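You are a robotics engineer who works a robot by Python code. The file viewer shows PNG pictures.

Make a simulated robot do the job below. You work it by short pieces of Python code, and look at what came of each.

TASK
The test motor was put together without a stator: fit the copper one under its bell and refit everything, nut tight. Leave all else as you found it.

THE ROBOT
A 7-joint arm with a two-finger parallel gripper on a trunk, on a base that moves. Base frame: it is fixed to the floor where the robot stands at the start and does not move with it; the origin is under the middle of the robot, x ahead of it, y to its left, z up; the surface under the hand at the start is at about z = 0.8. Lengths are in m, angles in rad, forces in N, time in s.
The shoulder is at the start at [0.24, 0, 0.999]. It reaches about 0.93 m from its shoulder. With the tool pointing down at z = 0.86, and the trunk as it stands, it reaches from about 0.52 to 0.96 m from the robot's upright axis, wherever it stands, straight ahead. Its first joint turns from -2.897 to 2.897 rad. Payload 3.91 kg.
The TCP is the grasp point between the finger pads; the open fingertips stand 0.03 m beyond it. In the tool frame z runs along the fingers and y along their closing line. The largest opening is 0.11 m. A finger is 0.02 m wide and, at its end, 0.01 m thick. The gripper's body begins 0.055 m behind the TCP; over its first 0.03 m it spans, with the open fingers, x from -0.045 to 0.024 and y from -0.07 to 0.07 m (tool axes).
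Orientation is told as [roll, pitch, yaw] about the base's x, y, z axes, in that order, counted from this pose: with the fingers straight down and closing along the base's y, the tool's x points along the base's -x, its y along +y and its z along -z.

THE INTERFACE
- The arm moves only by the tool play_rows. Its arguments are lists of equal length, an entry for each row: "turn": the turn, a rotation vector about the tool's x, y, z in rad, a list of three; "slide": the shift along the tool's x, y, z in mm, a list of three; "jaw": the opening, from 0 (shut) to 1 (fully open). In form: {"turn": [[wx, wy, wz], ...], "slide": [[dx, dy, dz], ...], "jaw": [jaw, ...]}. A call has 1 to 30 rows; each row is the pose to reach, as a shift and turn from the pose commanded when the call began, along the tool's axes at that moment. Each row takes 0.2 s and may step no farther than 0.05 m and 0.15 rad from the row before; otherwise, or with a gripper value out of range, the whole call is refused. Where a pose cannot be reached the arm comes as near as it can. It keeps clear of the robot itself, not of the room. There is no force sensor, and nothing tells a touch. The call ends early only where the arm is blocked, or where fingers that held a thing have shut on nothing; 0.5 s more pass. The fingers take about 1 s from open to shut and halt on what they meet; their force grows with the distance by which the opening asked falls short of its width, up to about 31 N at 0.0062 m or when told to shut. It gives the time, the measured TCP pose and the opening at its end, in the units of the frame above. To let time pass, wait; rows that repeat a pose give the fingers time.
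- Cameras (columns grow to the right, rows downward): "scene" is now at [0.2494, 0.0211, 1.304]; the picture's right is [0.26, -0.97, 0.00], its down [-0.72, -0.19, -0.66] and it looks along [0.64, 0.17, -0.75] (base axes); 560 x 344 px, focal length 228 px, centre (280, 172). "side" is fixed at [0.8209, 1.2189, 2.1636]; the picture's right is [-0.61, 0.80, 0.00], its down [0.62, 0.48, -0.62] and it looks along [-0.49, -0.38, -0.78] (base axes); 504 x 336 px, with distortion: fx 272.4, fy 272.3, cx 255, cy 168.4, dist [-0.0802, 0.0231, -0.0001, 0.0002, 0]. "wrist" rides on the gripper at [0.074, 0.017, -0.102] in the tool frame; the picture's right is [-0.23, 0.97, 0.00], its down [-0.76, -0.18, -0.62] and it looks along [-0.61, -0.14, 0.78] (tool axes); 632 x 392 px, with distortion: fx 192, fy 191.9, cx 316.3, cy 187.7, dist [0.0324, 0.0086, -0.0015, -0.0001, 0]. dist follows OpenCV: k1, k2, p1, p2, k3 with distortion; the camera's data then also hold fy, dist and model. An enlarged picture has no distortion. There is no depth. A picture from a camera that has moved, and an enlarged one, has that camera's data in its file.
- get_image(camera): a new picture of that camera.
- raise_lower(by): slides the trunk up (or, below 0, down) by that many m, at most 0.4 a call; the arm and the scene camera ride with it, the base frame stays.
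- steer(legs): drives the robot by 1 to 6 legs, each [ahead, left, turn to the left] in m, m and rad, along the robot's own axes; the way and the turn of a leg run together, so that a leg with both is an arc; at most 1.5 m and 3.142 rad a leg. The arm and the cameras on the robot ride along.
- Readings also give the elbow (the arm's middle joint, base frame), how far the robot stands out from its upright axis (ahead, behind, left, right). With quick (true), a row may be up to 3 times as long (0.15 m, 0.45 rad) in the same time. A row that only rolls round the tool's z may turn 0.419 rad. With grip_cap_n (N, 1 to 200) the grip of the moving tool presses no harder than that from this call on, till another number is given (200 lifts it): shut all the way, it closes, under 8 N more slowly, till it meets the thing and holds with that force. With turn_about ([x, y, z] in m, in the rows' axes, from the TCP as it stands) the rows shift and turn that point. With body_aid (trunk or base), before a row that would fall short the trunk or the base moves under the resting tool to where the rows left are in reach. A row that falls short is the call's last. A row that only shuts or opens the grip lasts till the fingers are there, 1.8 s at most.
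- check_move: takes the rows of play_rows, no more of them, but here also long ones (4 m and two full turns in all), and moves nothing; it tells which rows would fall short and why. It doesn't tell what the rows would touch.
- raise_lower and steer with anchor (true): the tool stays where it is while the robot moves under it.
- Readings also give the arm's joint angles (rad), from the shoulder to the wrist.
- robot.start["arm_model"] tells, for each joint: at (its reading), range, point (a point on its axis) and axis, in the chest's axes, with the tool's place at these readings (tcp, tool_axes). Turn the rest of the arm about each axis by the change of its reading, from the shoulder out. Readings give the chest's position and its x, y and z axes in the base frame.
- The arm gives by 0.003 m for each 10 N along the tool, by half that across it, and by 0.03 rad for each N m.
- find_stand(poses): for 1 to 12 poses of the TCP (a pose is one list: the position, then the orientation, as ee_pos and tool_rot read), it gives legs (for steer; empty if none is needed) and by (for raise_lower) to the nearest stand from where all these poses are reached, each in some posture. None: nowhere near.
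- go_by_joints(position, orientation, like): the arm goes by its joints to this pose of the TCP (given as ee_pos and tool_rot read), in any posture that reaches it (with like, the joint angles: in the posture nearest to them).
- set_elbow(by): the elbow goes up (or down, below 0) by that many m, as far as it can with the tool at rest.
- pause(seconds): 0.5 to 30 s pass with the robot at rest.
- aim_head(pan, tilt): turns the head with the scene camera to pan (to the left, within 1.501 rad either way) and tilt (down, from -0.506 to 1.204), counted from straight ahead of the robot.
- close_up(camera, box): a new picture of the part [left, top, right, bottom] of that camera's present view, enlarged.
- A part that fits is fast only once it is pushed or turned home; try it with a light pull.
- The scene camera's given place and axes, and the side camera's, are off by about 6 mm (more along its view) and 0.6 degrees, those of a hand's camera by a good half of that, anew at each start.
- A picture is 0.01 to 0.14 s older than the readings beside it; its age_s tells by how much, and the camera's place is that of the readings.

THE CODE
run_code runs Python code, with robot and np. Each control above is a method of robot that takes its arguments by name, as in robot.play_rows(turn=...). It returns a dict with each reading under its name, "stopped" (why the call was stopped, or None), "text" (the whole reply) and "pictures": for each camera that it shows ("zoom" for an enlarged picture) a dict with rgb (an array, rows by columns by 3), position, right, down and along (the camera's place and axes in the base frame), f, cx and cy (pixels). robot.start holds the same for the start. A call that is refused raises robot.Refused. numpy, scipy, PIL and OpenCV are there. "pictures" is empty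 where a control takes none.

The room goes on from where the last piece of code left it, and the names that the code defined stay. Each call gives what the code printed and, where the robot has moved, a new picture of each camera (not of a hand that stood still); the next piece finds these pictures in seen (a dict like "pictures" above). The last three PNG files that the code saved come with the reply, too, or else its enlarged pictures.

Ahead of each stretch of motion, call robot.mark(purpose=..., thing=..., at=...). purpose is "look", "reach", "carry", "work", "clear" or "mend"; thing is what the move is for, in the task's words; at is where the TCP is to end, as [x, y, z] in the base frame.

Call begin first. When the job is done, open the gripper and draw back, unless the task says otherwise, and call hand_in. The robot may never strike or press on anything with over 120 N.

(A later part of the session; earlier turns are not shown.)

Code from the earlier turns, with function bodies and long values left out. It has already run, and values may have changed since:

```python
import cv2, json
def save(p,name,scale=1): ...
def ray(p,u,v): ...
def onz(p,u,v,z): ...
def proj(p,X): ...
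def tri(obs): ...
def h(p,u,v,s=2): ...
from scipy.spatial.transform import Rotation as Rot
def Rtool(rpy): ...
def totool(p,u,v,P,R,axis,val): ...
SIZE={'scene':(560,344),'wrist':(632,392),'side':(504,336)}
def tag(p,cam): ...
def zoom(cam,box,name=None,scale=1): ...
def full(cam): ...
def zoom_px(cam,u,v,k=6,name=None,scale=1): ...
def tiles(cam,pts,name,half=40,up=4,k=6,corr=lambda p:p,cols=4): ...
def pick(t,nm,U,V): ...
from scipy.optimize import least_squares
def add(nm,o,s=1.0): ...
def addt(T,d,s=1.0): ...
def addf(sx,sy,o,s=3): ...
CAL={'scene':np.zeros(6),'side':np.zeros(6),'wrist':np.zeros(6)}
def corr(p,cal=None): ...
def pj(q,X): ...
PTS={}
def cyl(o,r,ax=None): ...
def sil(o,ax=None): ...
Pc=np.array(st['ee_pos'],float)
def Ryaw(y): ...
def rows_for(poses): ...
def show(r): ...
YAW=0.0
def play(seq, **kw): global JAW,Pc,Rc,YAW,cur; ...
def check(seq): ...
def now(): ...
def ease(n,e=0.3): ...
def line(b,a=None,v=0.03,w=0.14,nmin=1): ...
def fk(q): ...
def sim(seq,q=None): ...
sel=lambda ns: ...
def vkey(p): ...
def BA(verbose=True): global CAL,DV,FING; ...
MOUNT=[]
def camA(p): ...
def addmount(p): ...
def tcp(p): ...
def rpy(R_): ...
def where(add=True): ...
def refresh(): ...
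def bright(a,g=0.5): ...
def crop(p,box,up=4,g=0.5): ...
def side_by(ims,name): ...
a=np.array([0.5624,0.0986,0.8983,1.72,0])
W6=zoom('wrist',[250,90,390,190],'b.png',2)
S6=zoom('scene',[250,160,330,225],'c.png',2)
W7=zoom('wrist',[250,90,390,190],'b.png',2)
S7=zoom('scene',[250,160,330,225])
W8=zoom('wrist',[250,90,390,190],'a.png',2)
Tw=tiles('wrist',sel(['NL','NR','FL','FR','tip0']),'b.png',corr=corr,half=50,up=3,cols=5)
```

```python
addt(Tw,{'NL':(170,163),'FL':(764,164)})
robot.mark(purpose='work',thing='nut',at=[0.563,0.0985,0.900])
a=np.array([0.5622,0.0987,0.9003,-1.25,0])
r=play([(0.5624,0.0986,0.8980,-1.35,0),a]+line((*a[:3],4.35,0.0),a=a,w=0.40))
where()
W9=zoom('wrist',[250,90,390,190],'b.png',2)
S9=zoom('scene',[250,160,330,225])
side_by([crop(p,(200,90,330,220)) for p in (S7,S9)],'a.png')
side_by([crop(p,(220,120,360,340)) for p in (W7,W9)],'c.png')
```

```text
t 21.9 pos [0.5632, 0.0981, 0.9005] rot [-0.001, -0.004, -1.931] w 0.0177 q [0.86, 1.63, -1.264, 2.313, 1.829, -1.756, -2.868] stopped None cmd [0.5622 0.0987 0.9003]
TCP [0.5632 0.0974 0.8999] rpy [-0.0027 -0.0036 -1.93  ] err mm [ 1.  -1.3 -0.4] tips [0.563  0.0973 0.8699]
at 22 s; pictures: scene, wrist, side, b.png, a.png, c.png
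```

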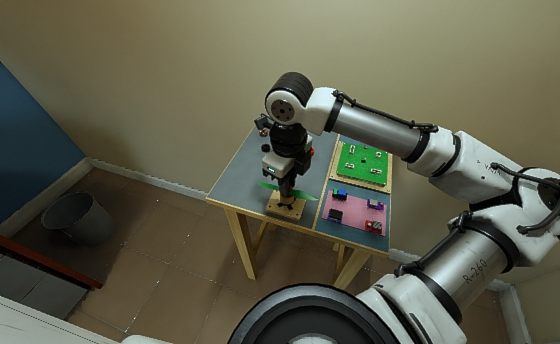

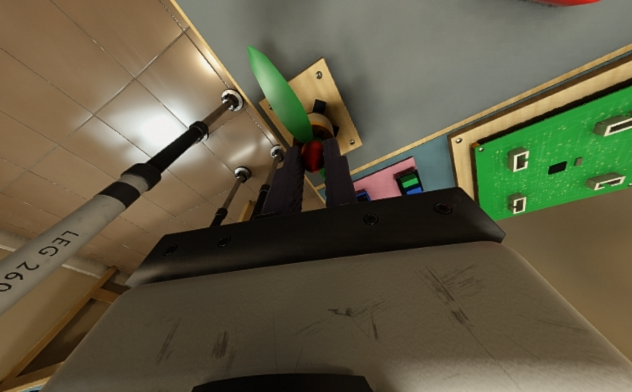

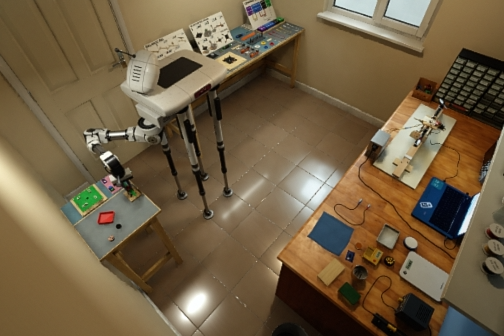

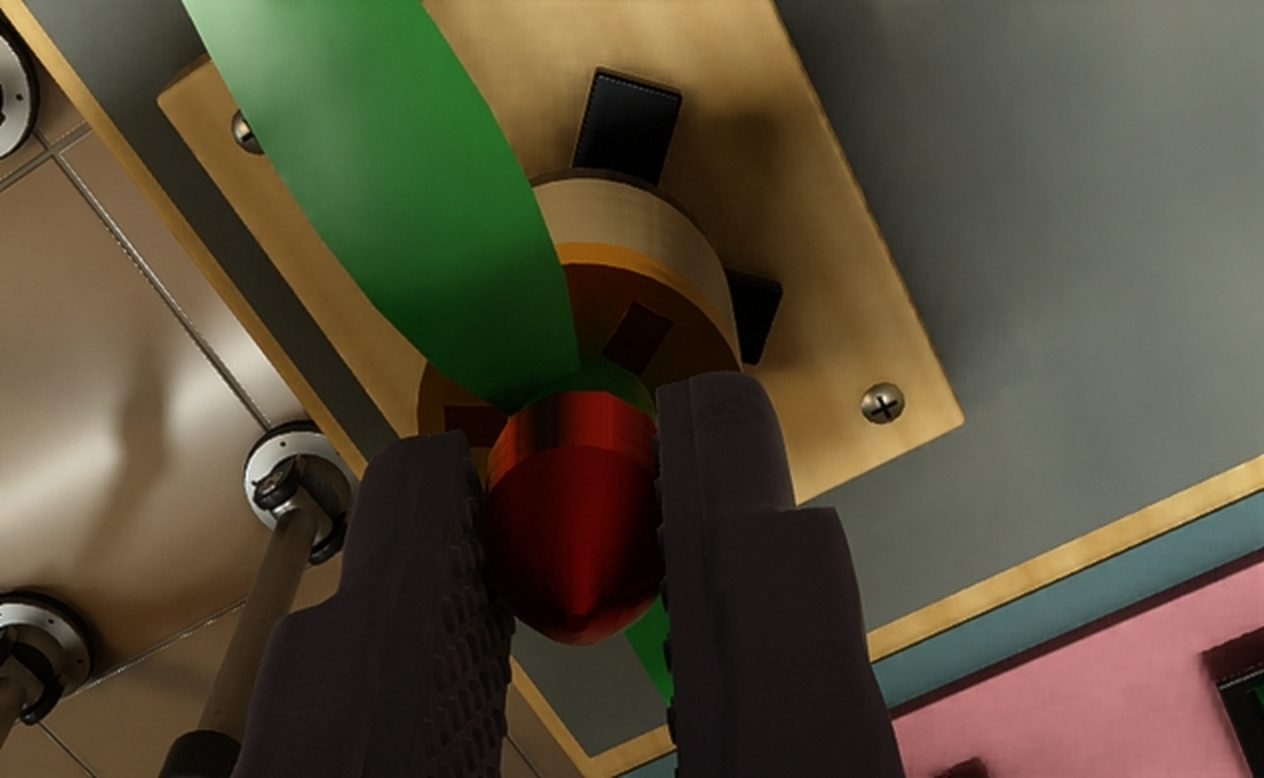

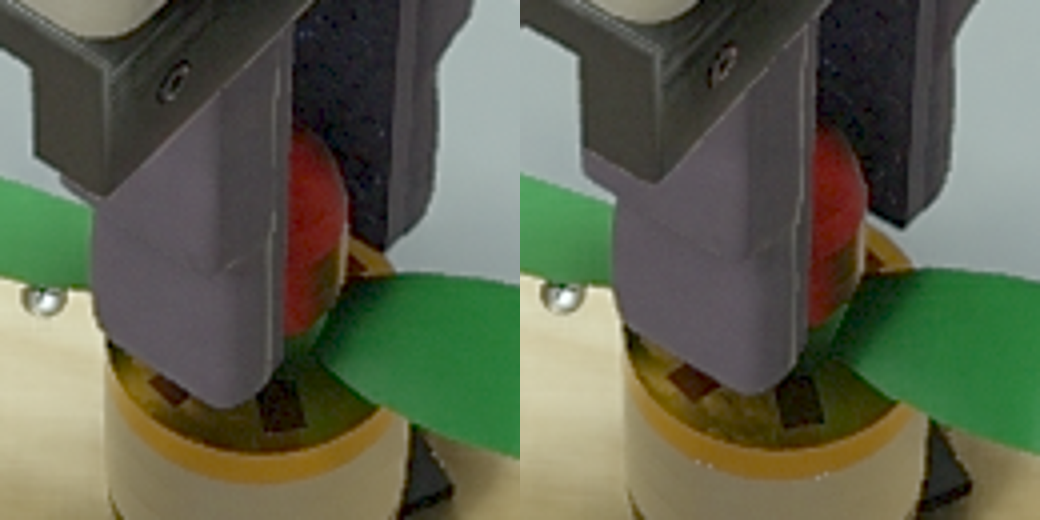

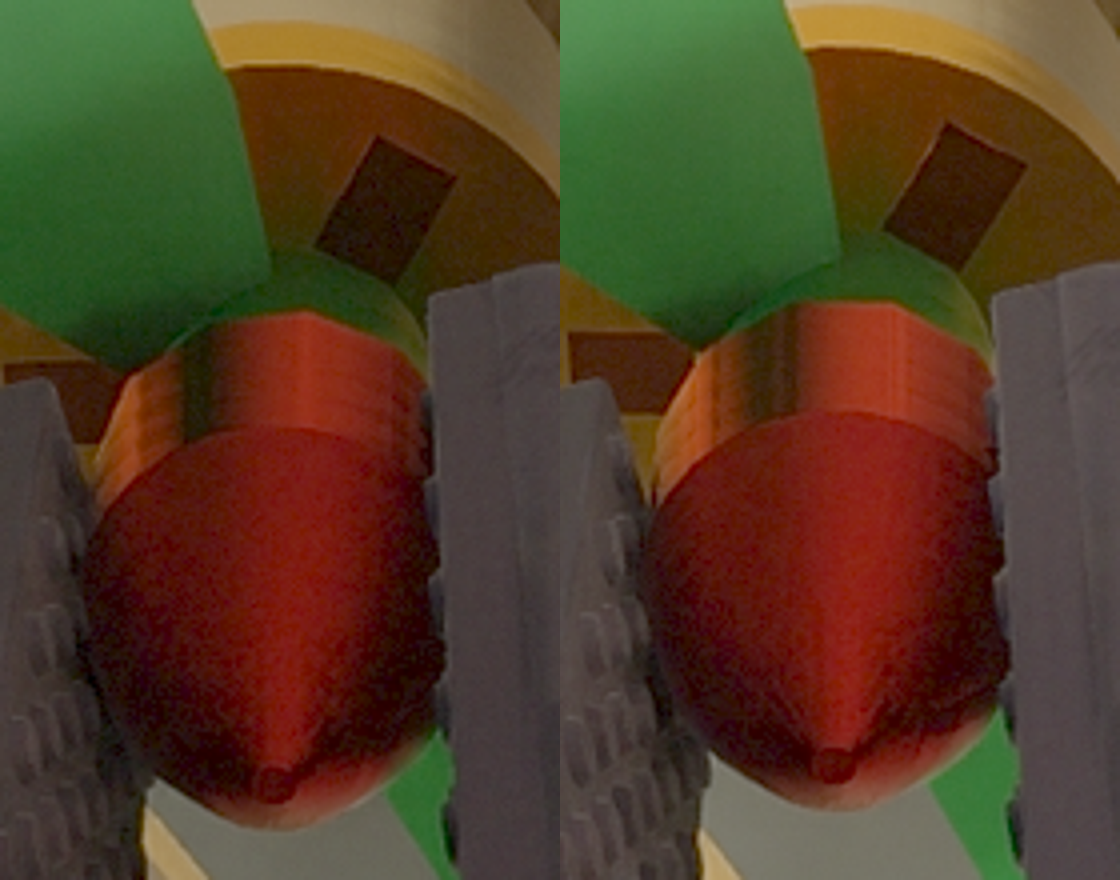

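```python
def shift(p,q,box):
    a=cv2.cvtColor(p['rgb'],cv2.COLOR_RGB2GRAY);b=cv2.cvtColor(q['rgb'],cv2.COLOR_RGB2GRAY)
    m=cv2.matchTemplate(b,a[box[1]:box[3],box[0]:box[2]],cv2.TM_CCOEFF_NORMED);_,mx,_,l=cv2.minMaxLoc(m)
    return l[0]-box[0],l[1]-box[1],mx
robot.mark(purpose='carry',thing='nut',at=[0.563,0.0985,0.925])
r=play([(*Pc[:2],0.902,YAW,0),(*Pc[:2],0.9037,YAW,0)])
where()
W10=zoom('wrist',[250,90,390,190])
s=shift(W9,W10,(280,80,370,175));print(s)
if s[1]<=-4:
    r=play(line((*Pc[:2],0.925,YAW,0),v=0.008));where()
W10=zoom('wrist',[250,90,390,190],'b.png',2)
S10=zoom('scene',[250,160,330,225],'a.png',2)
```

```text
t 22.4 pos [0.5633, 0.0981, 0.9006] rot [-0.001, -0.006, -1.929] w 0.0177 q [0.86, 1.63, -1.262, 2.313, 1.831, -1.758, -2.868] stopped None cmd [0.5622 0.0987 0.9037]
TCP [0.5631 0.0975 0.9   ] rpy [-0.0032 -0.0049 -1.9288] err mm [ 0.9 -1.2 -3.7] tips [0.563  0.0974 0.87  ]
(0, 0, 0.9975705742835999)
at 22 s; pictures: scene, wrist, side, b.png, a.png
```

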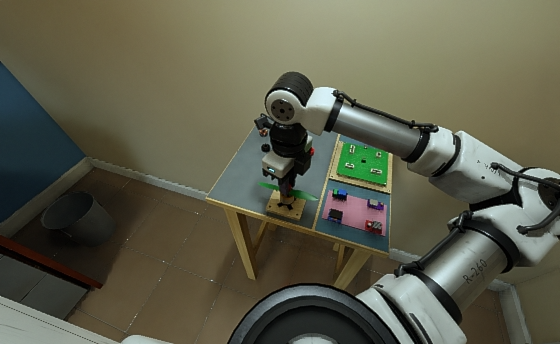

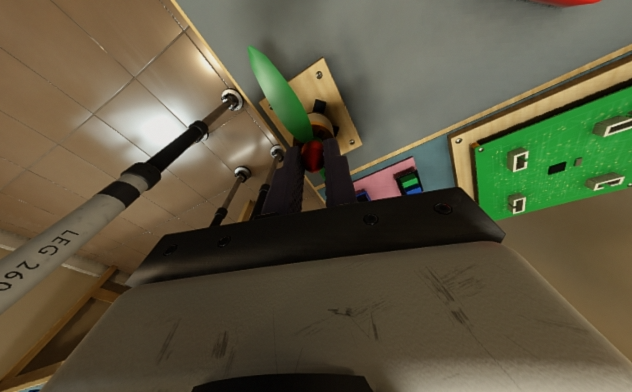

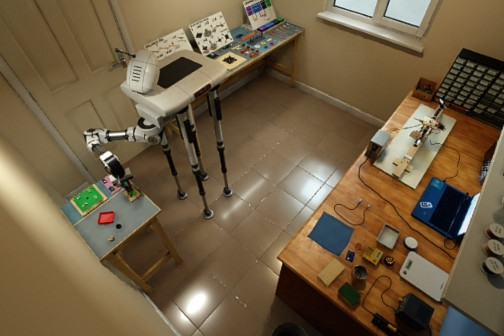

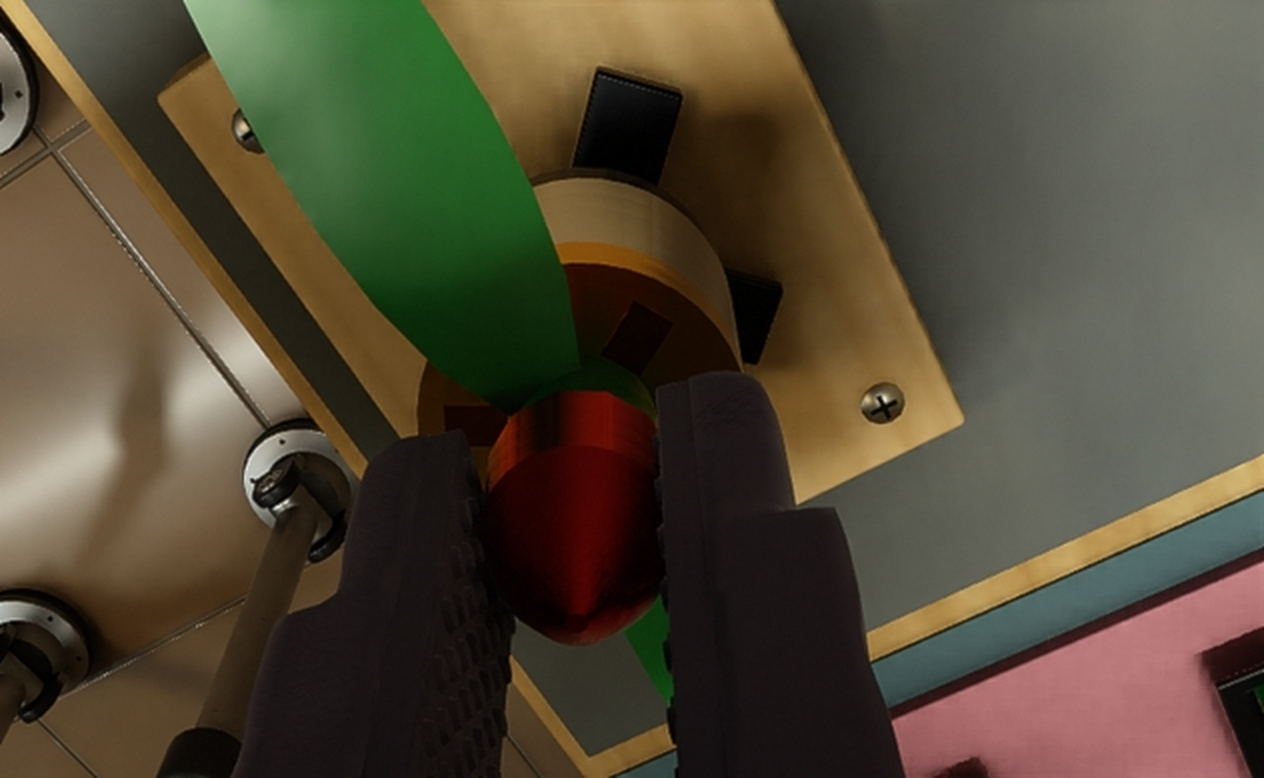

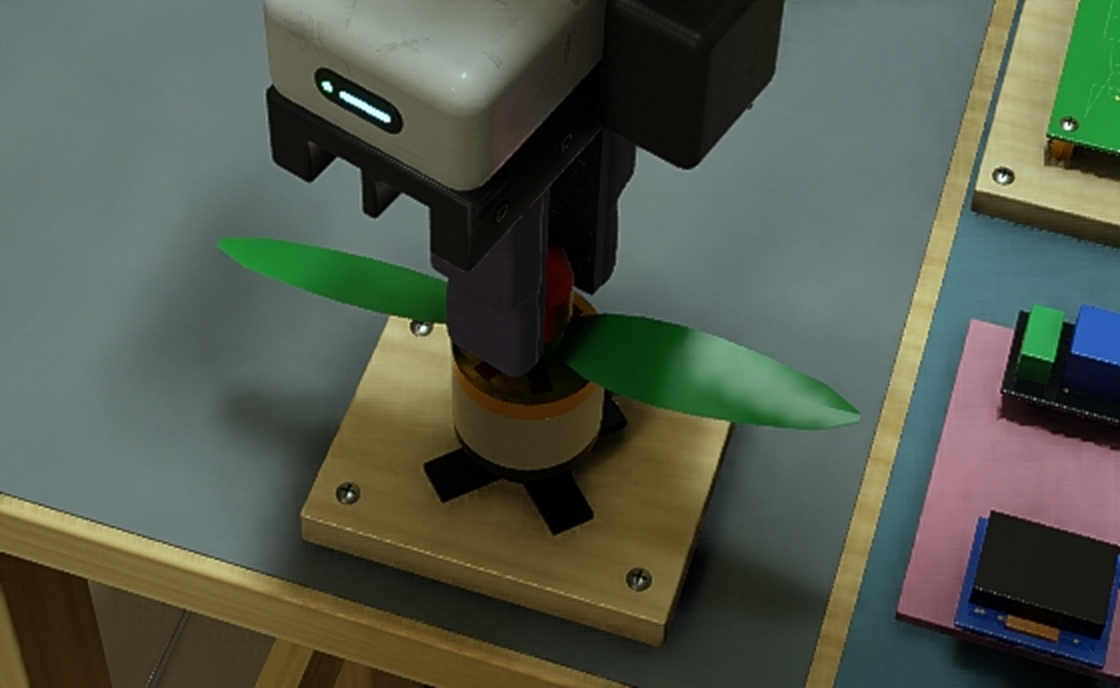

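```python
robot.mark(purpose='reach',thing='nut',at=[0.563,0.0985,0.898])
r=play([(0.5622,0.0987,0.9003,YAW,0),(0.5622,0.0987,0.9003,YAW,0.28)])
a=np.array([0.5622,0.0987,0.8983,YAW-0.1,0.28])
r=play([a]+line((*a[:3],-1.35,0.28),a=a,w=0.41))
where()
W11=zoom('wrist',[250,90,390,190])
robot.mark(purpose='work',thing='nut',at=[0.563,0.0985,0.902])
a=np.array([0.5622,0.0987,0.9018,-1.25,0])
r=play([(*Pc,-1.35,0),a]+line((*a[:3],4.35,0.0),a=a,w=0.40))
where()
W12=zoom('wrist',[250,90,390,190],'b.png',2)
S12=zoom('scene',[250,160,330,225])
print(shift(W9,W12,(280,80,370,175)))
side_by([crop(p,(200,90,330,220)) for p in (S9,S12)],'a.png')
side_by([crop(p,(220,120,360,340),3) for p in (W8,W11,W9,W12)],'c.png')
```

```text
t 23.3 pos [0.5622, 0.0983, 0.9014] rot [0.004, 0.002, -1.936] w 0.0309 q [0.86, 1.63, -1.26, 2.314, 1.826, -1.756, -2.861] stopped None cmd [0.5622 0.0987 0.9003]
t 27.8 pos [0.5638, 0.0976, 0.8985] rot [0.001, -0.001, -1.35] w 0.0309 q [0.934, 1.901, -1.379, 2.316, 1.941, -1.484, 2.745] stopped None cmd [0.5622 0.0987 0.8983]
TCP [0.5629 0.0969 0.8979] rpy [ 0.0016 -0.0008 -1.349 ] err mm [ 0.7 -1.8 -0.4] tips [0.563  0.0969 0.8679]
t 33.0 pos [0.5621, 0.0967, 0.8997] rot [-0.003, -0.007, -1.93] w 0.0179 q [0.848, 1.593, -1.25, 2.314, 1.812, -1.796, -2.855] stopped None cmd [0.5622 0.0987 0.9018]
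TCP [0.5622 0.0963 0.8989] rpy [-0.0016 -0.0062 -1.9311] err mm [ 0.  -2.4 -2.9] tips [0.5621 0.0962 0.8689]
(-1, -2, 0.9966616630554199)
at 33 s; pictures: scene, wrist, side, b.png, a.png, c.png
```

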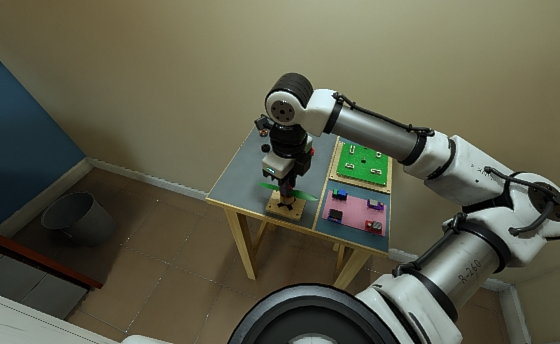

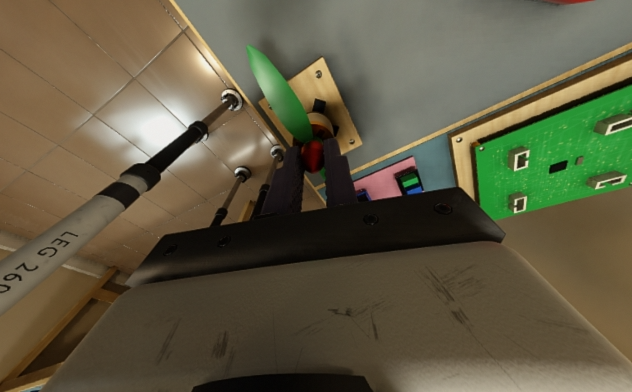

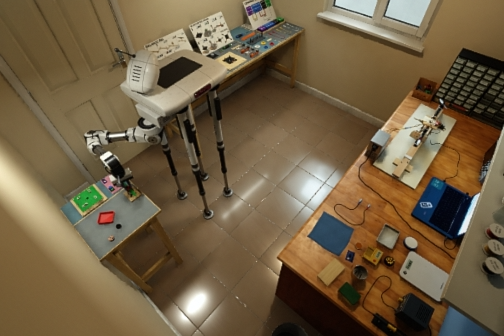

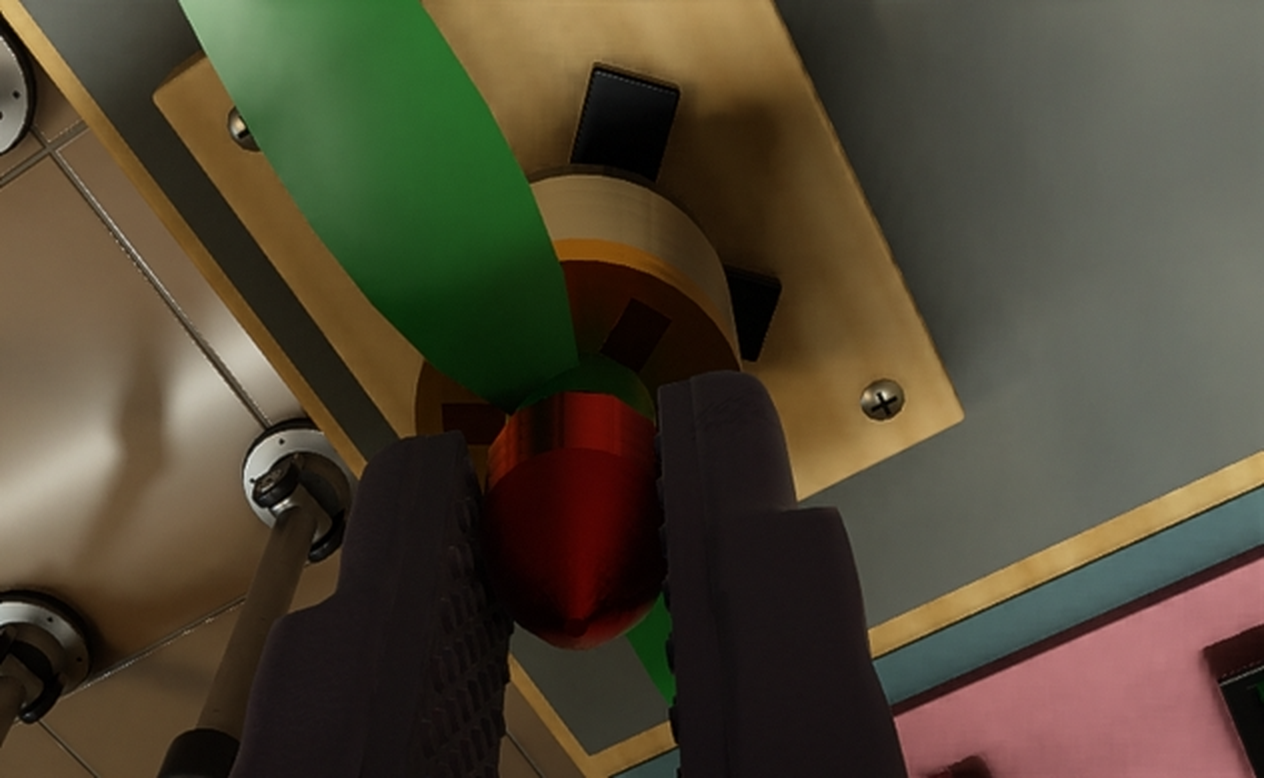

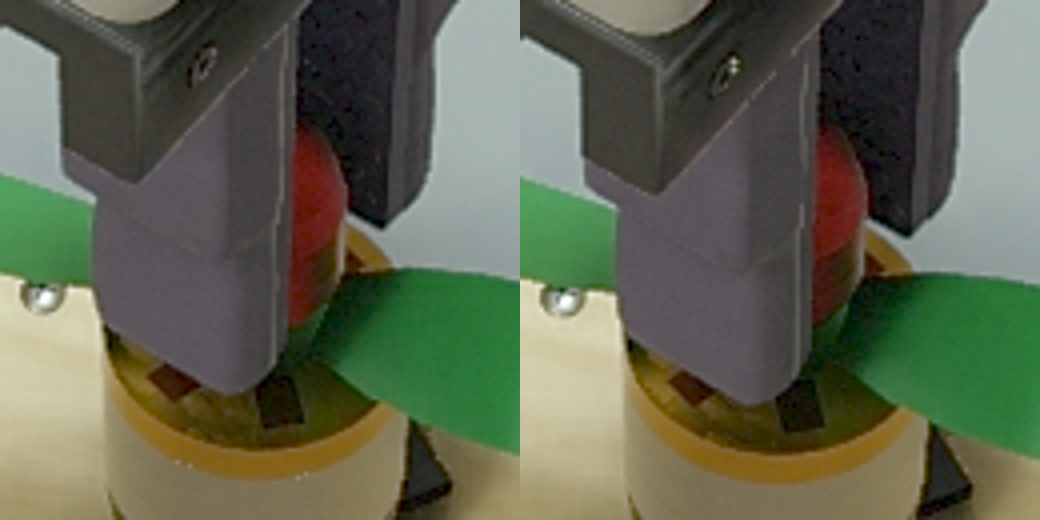

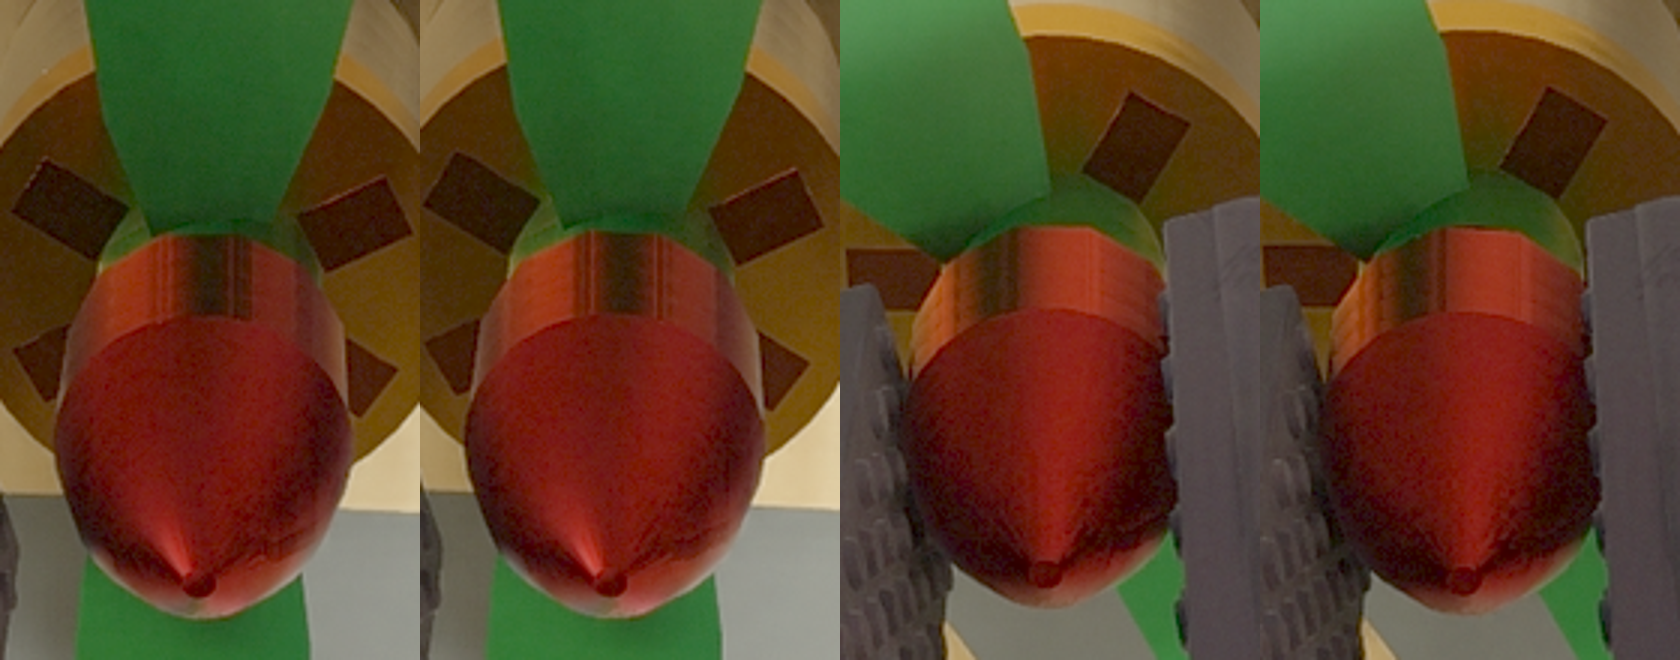

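```python
from scipy.ndimage import map_coordinates, gaussian_filter
from scipy.optimize import minimize
def rectify(p,X,half=0.007,res=0.0001,q=None):
    q=corr(p) if q is None else q
    g=np.arange(-half,half+res/2,res);gx,gy=np.meshgrid(g,g,indexing='ij')
    W=np.stack([X[0]+gx,X[1]+gy,np.full_like(gx,X[2])],-1)-q['position']
    z=W@q['along'];u=q['f']*(W@q['right'])/z+q['cx'];v=q['f']*(W@q['down'])/z+q['cy']
    return cv2.remap(p['rgb'],u.astype(np.float32),v.astype(np.float32),cv2.INTER_CUBIC),g
def findscrew(p,X,rads=(25,26,27,28,29)):
    im,g=rectify(p,X);G=gaussian_filter(np.log(im.astype(float).mean(2)+8),1.2);gx,gy=np.gradient(G)
    m=np.hypot(gx,gy)+0.012;gx=(gx/m).astype(np.float32);gy=(gy/m).astype(np.float32);best=None
    for r in rads:
        k=np.arange(-33,34);a,b=np.meshgrid(k,k,indexing='ij');d=np.hypot(a,b)+1e-9;w=np.exp(-(d-r)**2/1.5);w/=w.sum()
        s=cv2.filter2D(gx,-1,(w*a/d).astype(np.float32))+cv2.filter2D(gy,-1,(w*b/d).astype(np.float32))
        s[:33]=s[-33:]=0;s[:,:33]=s[:,-33:]=0
        i,j=np.unravel_index(s.argmax(),s.shape)
        if best is None or s[i,j]>best[0]:best=(s[i,j],i,j,r)
    s,i,j,r=best;Y=np.array([X[0]+g[i],X[1]+g[j],X[2]]);return pj(corr(p),Y),s,r,(Y-X)[:2]*1000
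SCR=['NL','NR','FL','FR','pNL','pFL','pNR','pFR']
def marks(cam='wrist',verbose=False):
    f=full(cam);out=[]
    for n in SCR:
        X=PTS[n]
        if (X-f['position'])@f['along']<0.02: continue
        u,v=proj(corr(f),X)[0];W,H=SIZE[cam]
        if not(8<u<W-8 and 8<v<(225 if cam=='wrist' else H)): continue
        p=zoom_px(cam,u,v,6);uv,s,r,d=findscrew(p,X)
        if verbose: print(n,round(float(s),2),r,d)
        if s>0.55: out.append((n,p,uv[0],uv[1]))
    return out
def locate(ms=None,keep=False,verbose=False):
    global DVN
    ms=marks(verbose=verbose) if ms is None else ms
    p0=ms[0][1]
    t=np.mean([m[0] for m in MOUNT],0);Rm=Rot.from_matrix([m[1] for m in MOUNT]).mean().as_matrix()
    def pose(dv):
        A=camA(p0);B=A@Rot.from_rotvec(dv[3:]).as_matrix();return p0['position']+A@dv[:3]+B@t,B@Rm
    def res(dv):
        r=[(pj(corr(p,{'wrist':CAL['wrist']+dv}),PTS[n])-[u,v])/(0.7*p['f']/1200) for n,p,u,v in ms]
        P_,R_=pose(dv)
        return np.r_[np.ravel(r),dv/([.0007]*3+[.0013]*3),(P_-p0['P'])/.0007,Rot.from_matrix(R_@p0['R'].T).as_rotvec()/.0013]
    s=least_squares(res,np.zeros(6),x_scale=.001,loss='soft_l1',f_scale=2);DVN=s.x;P_,R_=pose(s.x)
    print('LOC',[m[0] for m in ms],'res',np.round(np.abs(s.fun[:2*len(ms)]).max(),1),'TCP',P_,'rpy',rpy(R_),'err mm',np.round((P_-Pc)*1000,1),'tips',P_+R_@[0,0,.03])
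    if keep:
        for n,p,u,v in ms: add(n,(p,u,v))
    return P_,R_
def cw(p,dv=None): return corr(p,{'wrist':CAL['wrist']+(DVN if dv is None else dv)})
AX=np.mean([PTS[n][:2] for n in ('NL','NR','FL','FR')],0)
locate(keep=True,verbose=True)
def silq(q,u,v):
    O,d=ray(q,u,v);a=O[:2]-AX;b=d[:2];t=-(a@b)/(b@b);return O+t*d
print('tip',silq(cw(W12),220+(1465-1260)/3,120+579/3),PTS['tip0'])
```

```text
NL 0.53 28 [-0.7 -1.6]
NR 0.22 27 [2.3 3.1]
FL 0.86 29 [-0.6 -1.6]
FR 0.57 29 [-0.6 -1.3]
pNL 0.69 29 [-0.9 -1.2]
pNR 0.19 28 [-0.3 -2.7]
LOC ['FL', 'FR', 'pNL'] res 0.6 TCP [0.5629 0.0979 0.8995] rpy [-0.0022 -0.0061 -1.9307] err mm [ 0.7 -0.8 -2.3] tips [0.5628 0.0978 0.8695]
tip [0.5628 0.0982 0.8935] [0.5627 0.0984 0.8909]
at 33 s; pictures: 166_zoom.png, 167_zoom.png, 168_zoom.png
```

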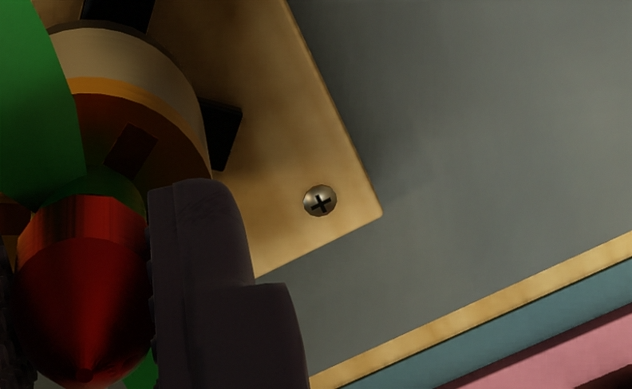

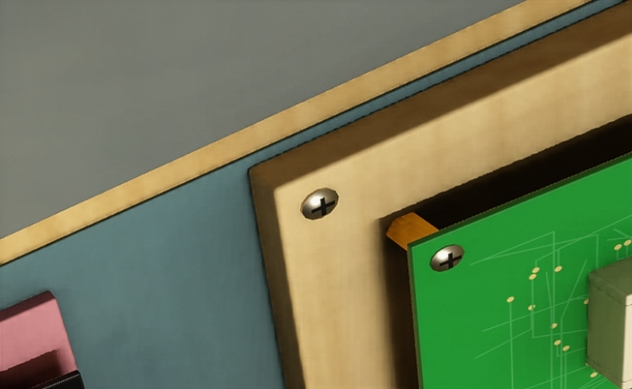

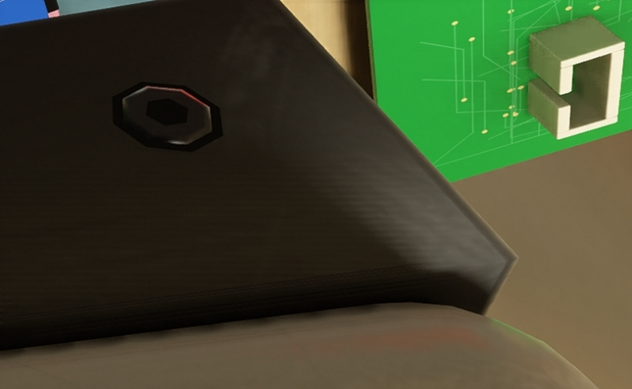

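```python
def findscrew(p,X,rads=(28,29,30,31)):
    im,g=rectify(p,X,half=0.0075);G=gaussian_filter(np.log(im.astype(float).mean(2)+8),1.2);gx,gy=np.gradient(G)
    m=np.hypot(gx,gy)+0.012;gx=(gx/m).astype(np.float32);gy=(gy/m).astype(np.float32);best=None
    for r in rads:
        k=np.arange(-35,36);a,b=np.meshgrid(k,k,indexing='ij');d=np.hypot(a,b)+1e-9;w=np.exp(-(d-r)**2/1.5);w/=w.sum()
        s=cv2.filter2D(gx,-1,(w*a/d).astype(np.float32))+cv2.filter2D(gy,-1,(w*b/d).astype(np.float32))
        s[:35]=s[-35:]=0;s[:,:35]=s[:,-35:]=0
        i,j=np.unravel_index(s.argmax(),s.shape)
        if best is None or s[i,j]>best[0]:best=(s[i,j],i,j,r)
    s,i,j,r=best;Y=np.array([X[0]+g[i],X[1]+g[j],X[2]]);return pj(corr(p),Y),s+0.08,r,(Y-X)[:2]*1000
robot.mark(purpose='reach',thing='nut',at=[0.563,0.0985,0.899])
r=play([(0.5621,0.0989,0.8995,YAW,0),(0.5621,0.0989,0.8995,YAW,0.28)]+line((0.5621,0.0989,0.8995,-1.35,0.28),a=(0.5621,0.0989,0.8995,YAW,0.28),w=0.41))
where();locate(keep=True,verbose=True)
W13=zoom('wrist',[250,90,390,190]);Q13=cw(W13)
robot.mark(purpose='work',thing='nut',at=[0.563,0.0985,0.903])
a=np.array([0.5621,0.0989,0.9033,-1.25,0])
r=play([(*Pc,-1.35,0),a]+line((*a[:3],4.35,0.0),a=a,w=0.40))
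where();locate(keep=True)
W14=zoom('wrist',[250,90,390,190],'b.png',2);Q14=cw(W14)
S14=zoom('scene',[250,160,330,225])
side_by([crop(p,(200,90,330,220)) for p in (S12,S14)],'a.png')
side_by([crop(p,(220,120,360,340),3) for p in (W11,W13,W12,W14)],'c.png')
```

```text
t 38.1 pos [0.5632, 0.0995, 0.8986] rot [-0.004, 0.0, -1.348] w 0.0307 q [0.934, 1.927, -1.389, 2.314, 1.955, -1.459, 2.742] stopped None cmd [0.5621 0.0989 0.8995]
TCP [0.563  0.0992 0.8984] rpy [-0.0021  0.0009 -1.3496] err mm [ 0.9  0.3 -1.1] tips [0.5629 0.0992 0.8684]
NL 0.82 31 [ 0.  -0.2]
NR 0.44 31 [1.4 3.6]
FL 0.88 31 [-0.3 -0.2]
FR 0.41 31 [-0.2  0.2]
pNL 0.34 29 [-2.7  4. ]
pFL 0.83 31 [-0.8 -0.1]
LOC ['NL', 'FL', 'pFL'] res 0.8 TCP [0.5632 0.0996 0.8989] rpy [-0.0029  0.0006 -1.349 ] err mm [ 1.1  0.7 -0.6] tips [0.5631 0.0995 0.8689]
t 43.3 pos [0.5632, 0.0988, 0.9012] rot [-0.001, -0.002, -1.932] w 0.0177 q [0.848, 1.597, -1.248, 2.314, 1.815, -1.787, -2.855] stopped None cmd [0.5621 0.0989 0.9033]
TCP [0.5644 0.0977 0.901 ] rpy [-0.0021 -0.0027 -1.9302] err mm [ 2.3 -1.2 -2.3] tips [0.5643 0.0977 0.871 ]
LOC ['NL', 'FL', 'FR', 'pNL'] res 1.7 TCP [0.5634 0.0995 0.9003] rpy [-0.0017 -0.002  -1.9317] err mm [ 1.3  0.6 -3. ] tips [0.5633 0.0994 0.8703]
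at 43 s; pictures: scene, wrist, side, b.png, a.png, c.png
```

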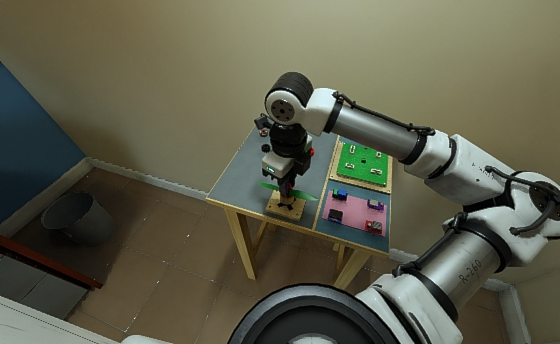

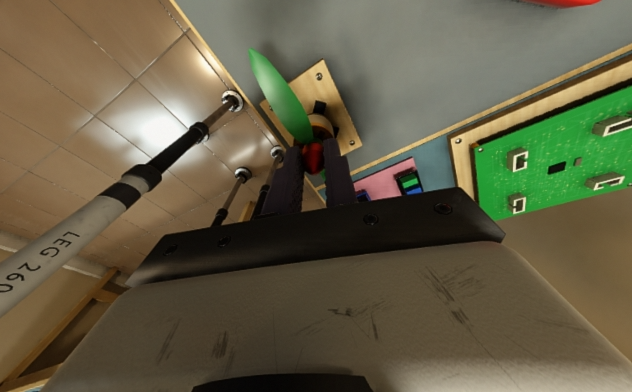

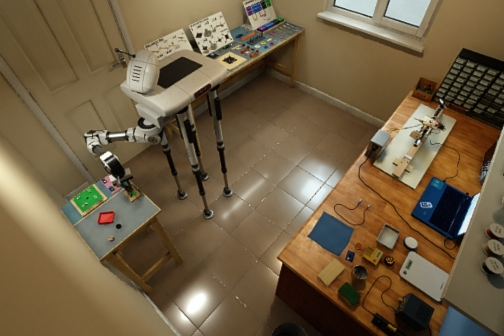

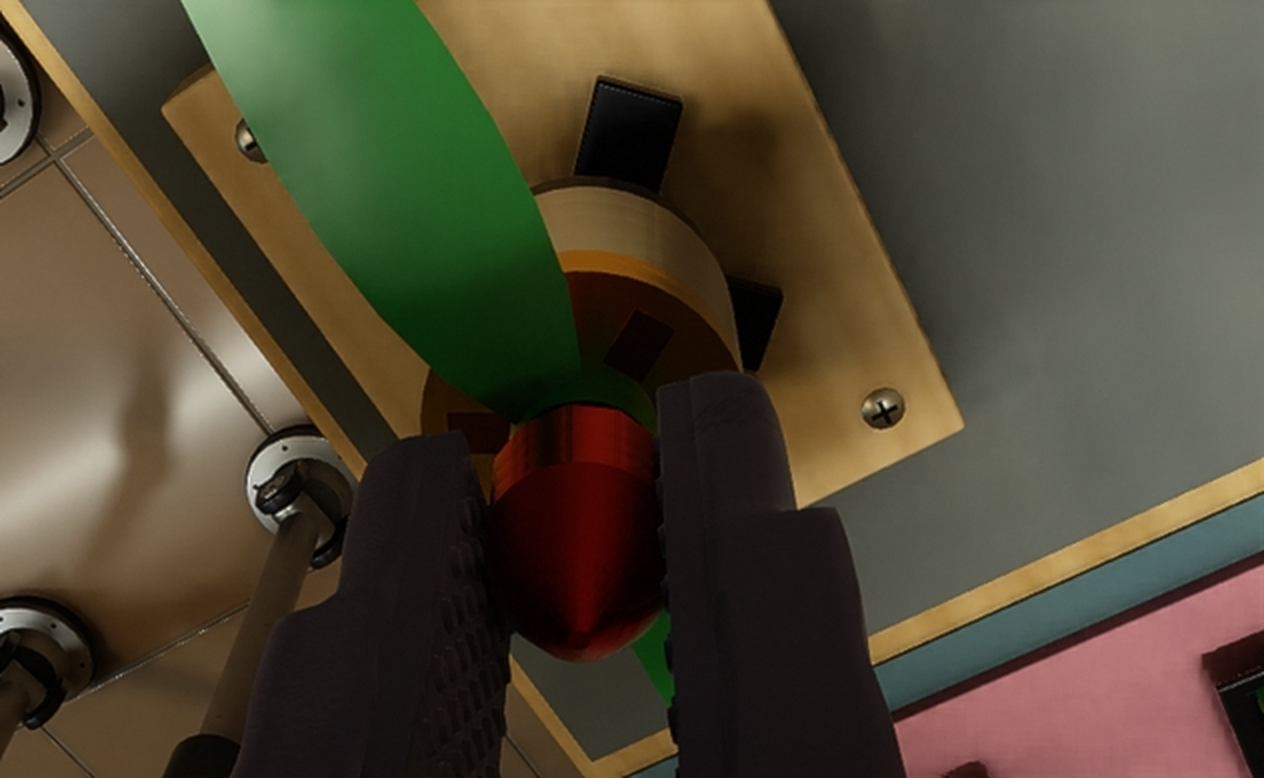

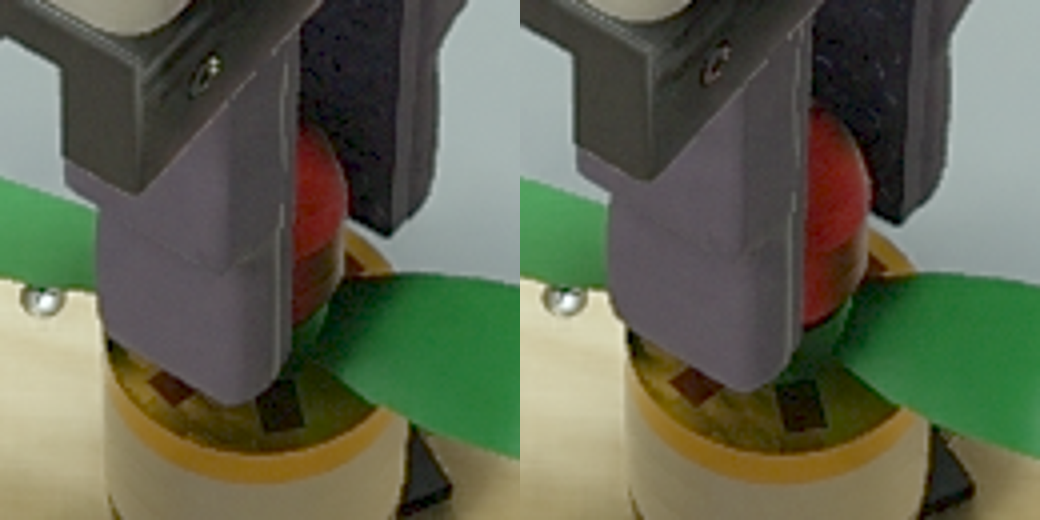

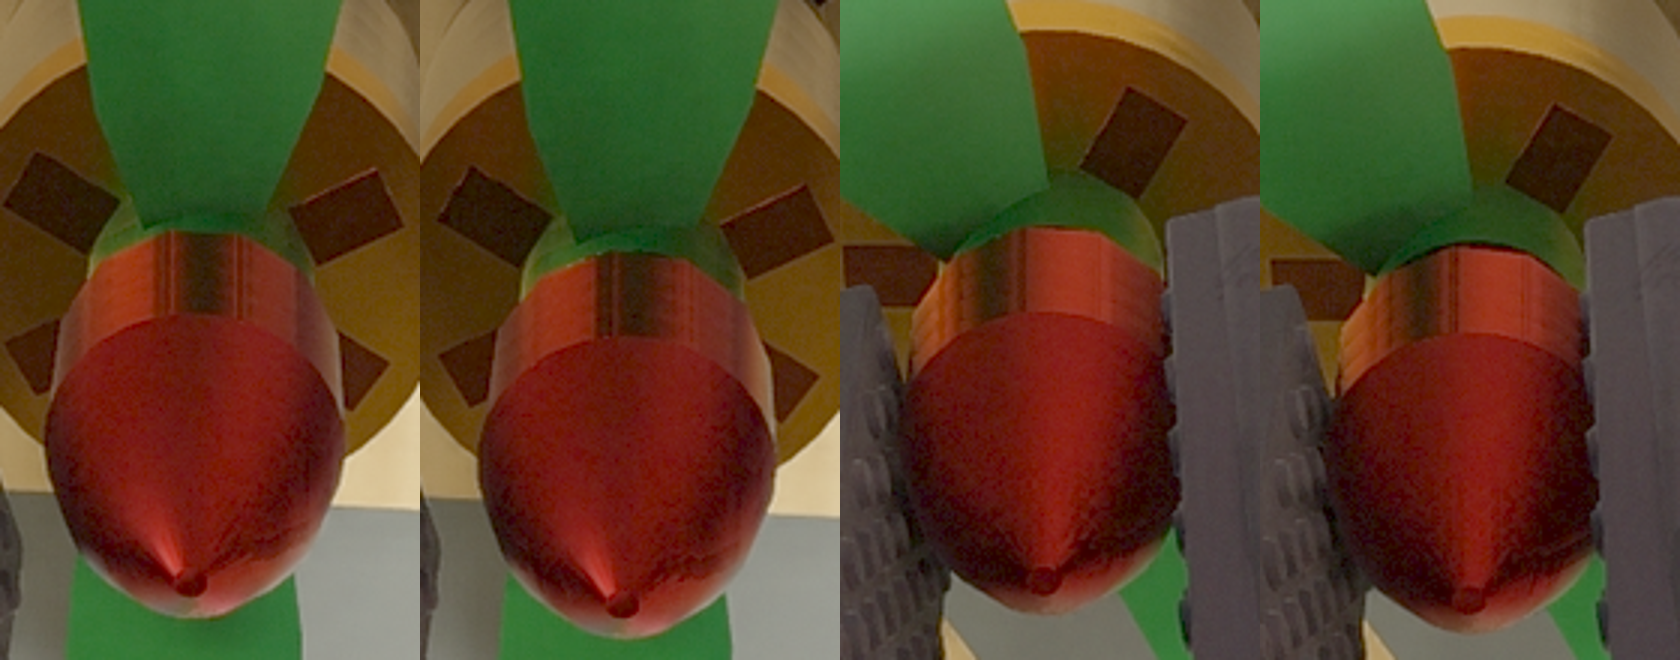

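```python
print('tip13',silq(Q13,220+(622-420)/3,120+604/3),'tip14',silq(Q14,220+(1469-1260)/3,120+599/3))
D5=zoom('side',[110,172,150,202],'a.png',2)
S15=zoom('scene',[268,180,308,208],'b.png',2)
```

```text
tip13 [0.5628 0.0984 0.8934] tip14 [0.5627 0.0983 0.8941]
at 43 s; pictures: a.png, b.png
```

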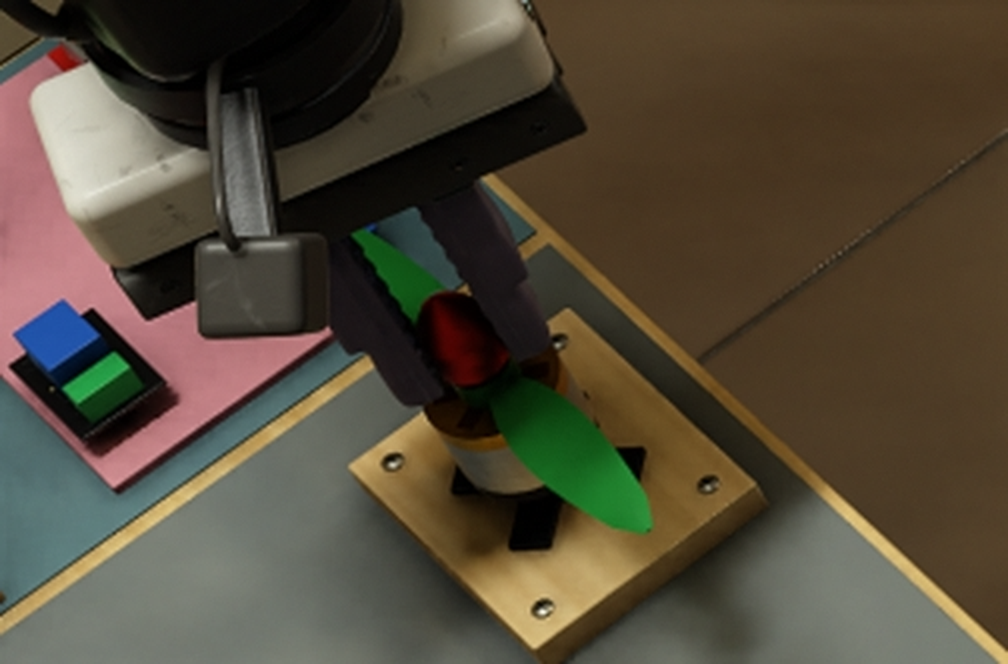

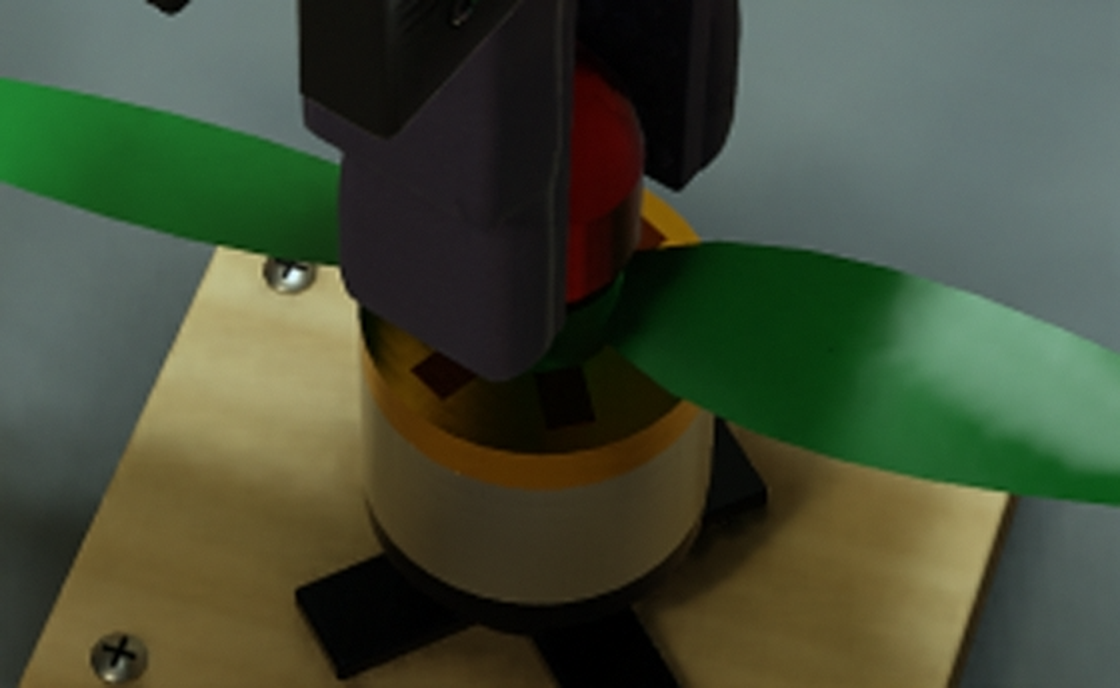

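```python
def stroke(zg):
    global Wa,Qa,Wb,Qb
    xy=(0.5619,0.0986)
    robot.mark(purpose='reach',thing='nut',at=[0.563,0.0985,zg])
    play([(*xy,zg,YAW,0),(*xy,zg,YAW,0.28)]+line((*xy,zg,-1.35,0.28),a=(*xy,zg,YAW,0.28),w=0.41))
    where();Pa,_=locate(keep=True)
    Wa=zoom('wrist',[250,90,390,190]);Qa=cw(Wa)
    robot.mark(purpose='work',thing='nut',at=[0.563,0.0985,zg+0.004])
    a=np.array([*xy,zg+0.004,-1.25,0])
    play([(*Pc,-1.35,0),a]+line((*a[:3],4.35,0.0),a=a,w=0.40))
    where();Pb,_=locate(keep=True)
    Wb=zoom('wrist',[250,90,390,190],'b.png',2);Qb=cw(Wb)
    print('rise',Pb[2]-Pa[2]);return Pb[2]-Pa[2]
rise=stroke(0.8997)
S15=zoom('scene',[268,180,308,208],'a.png',2)
side_by([crop(p,(220,120,360,340),3) for p in (W13,Wa,W14,Wb)],'c.png')
```

```text
t 48.4 pos [0.5621, 0.0968, 0.9001] rot [0.004, -0.001, -1.35] w 0.0306 q [0.941, 1.93, -1.388, 2.32, 1.953, -1.456, 2.74] stopped None cmd [0.5619 0.0986 0.8997]
TCP [0.5623 0.0983 0.8993] rpy [ 0.0034  0.0012 -1.3494] err mm [ 0.4 -0.3 -0.4] tips [0.5624 0.0983 0.8693]
LOC ['NL', 'FL', 'pFL'] res 0.7 TCP [0.5624 0.0981 0.8999] rpy [ 0.0035  0.0004 -1.3488] err mm [ 0.5 -0.5  0.2] tips [0.5625 0.0981 0.8699]
t 53.9 pos [0.5627, 0.0969, 0.9031] rot [-0.001, -0.001, -1.931] w 0.0172 q [0.852, 1.604, -1.243, 2.313, 1.822, -1.789, -2.857] stopped None cmd [0.5619 0.0986 0.9037]
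TCP [0.5626 0.0967 0.9036] rpy [-0.0008 -0.0026 -1.9311] err mm [ 0.7 -1.9 -0.1] tips [0.5626 0.0966 0.8736]
LOC ['NL', 'FL', 'FR', 'pNL'] res 1.0 TCP [0.563  0.0979 0.9036] rpy [-0.0005 -0.0015 -1.9315] err mm [ 1.1 -0.7 -0.1] tips [0.563  0.0979 0.8736]
rise 0.003650669882365065
at 54 s; pictures: scene, wrist, side, b.png, a.png, c.png
```

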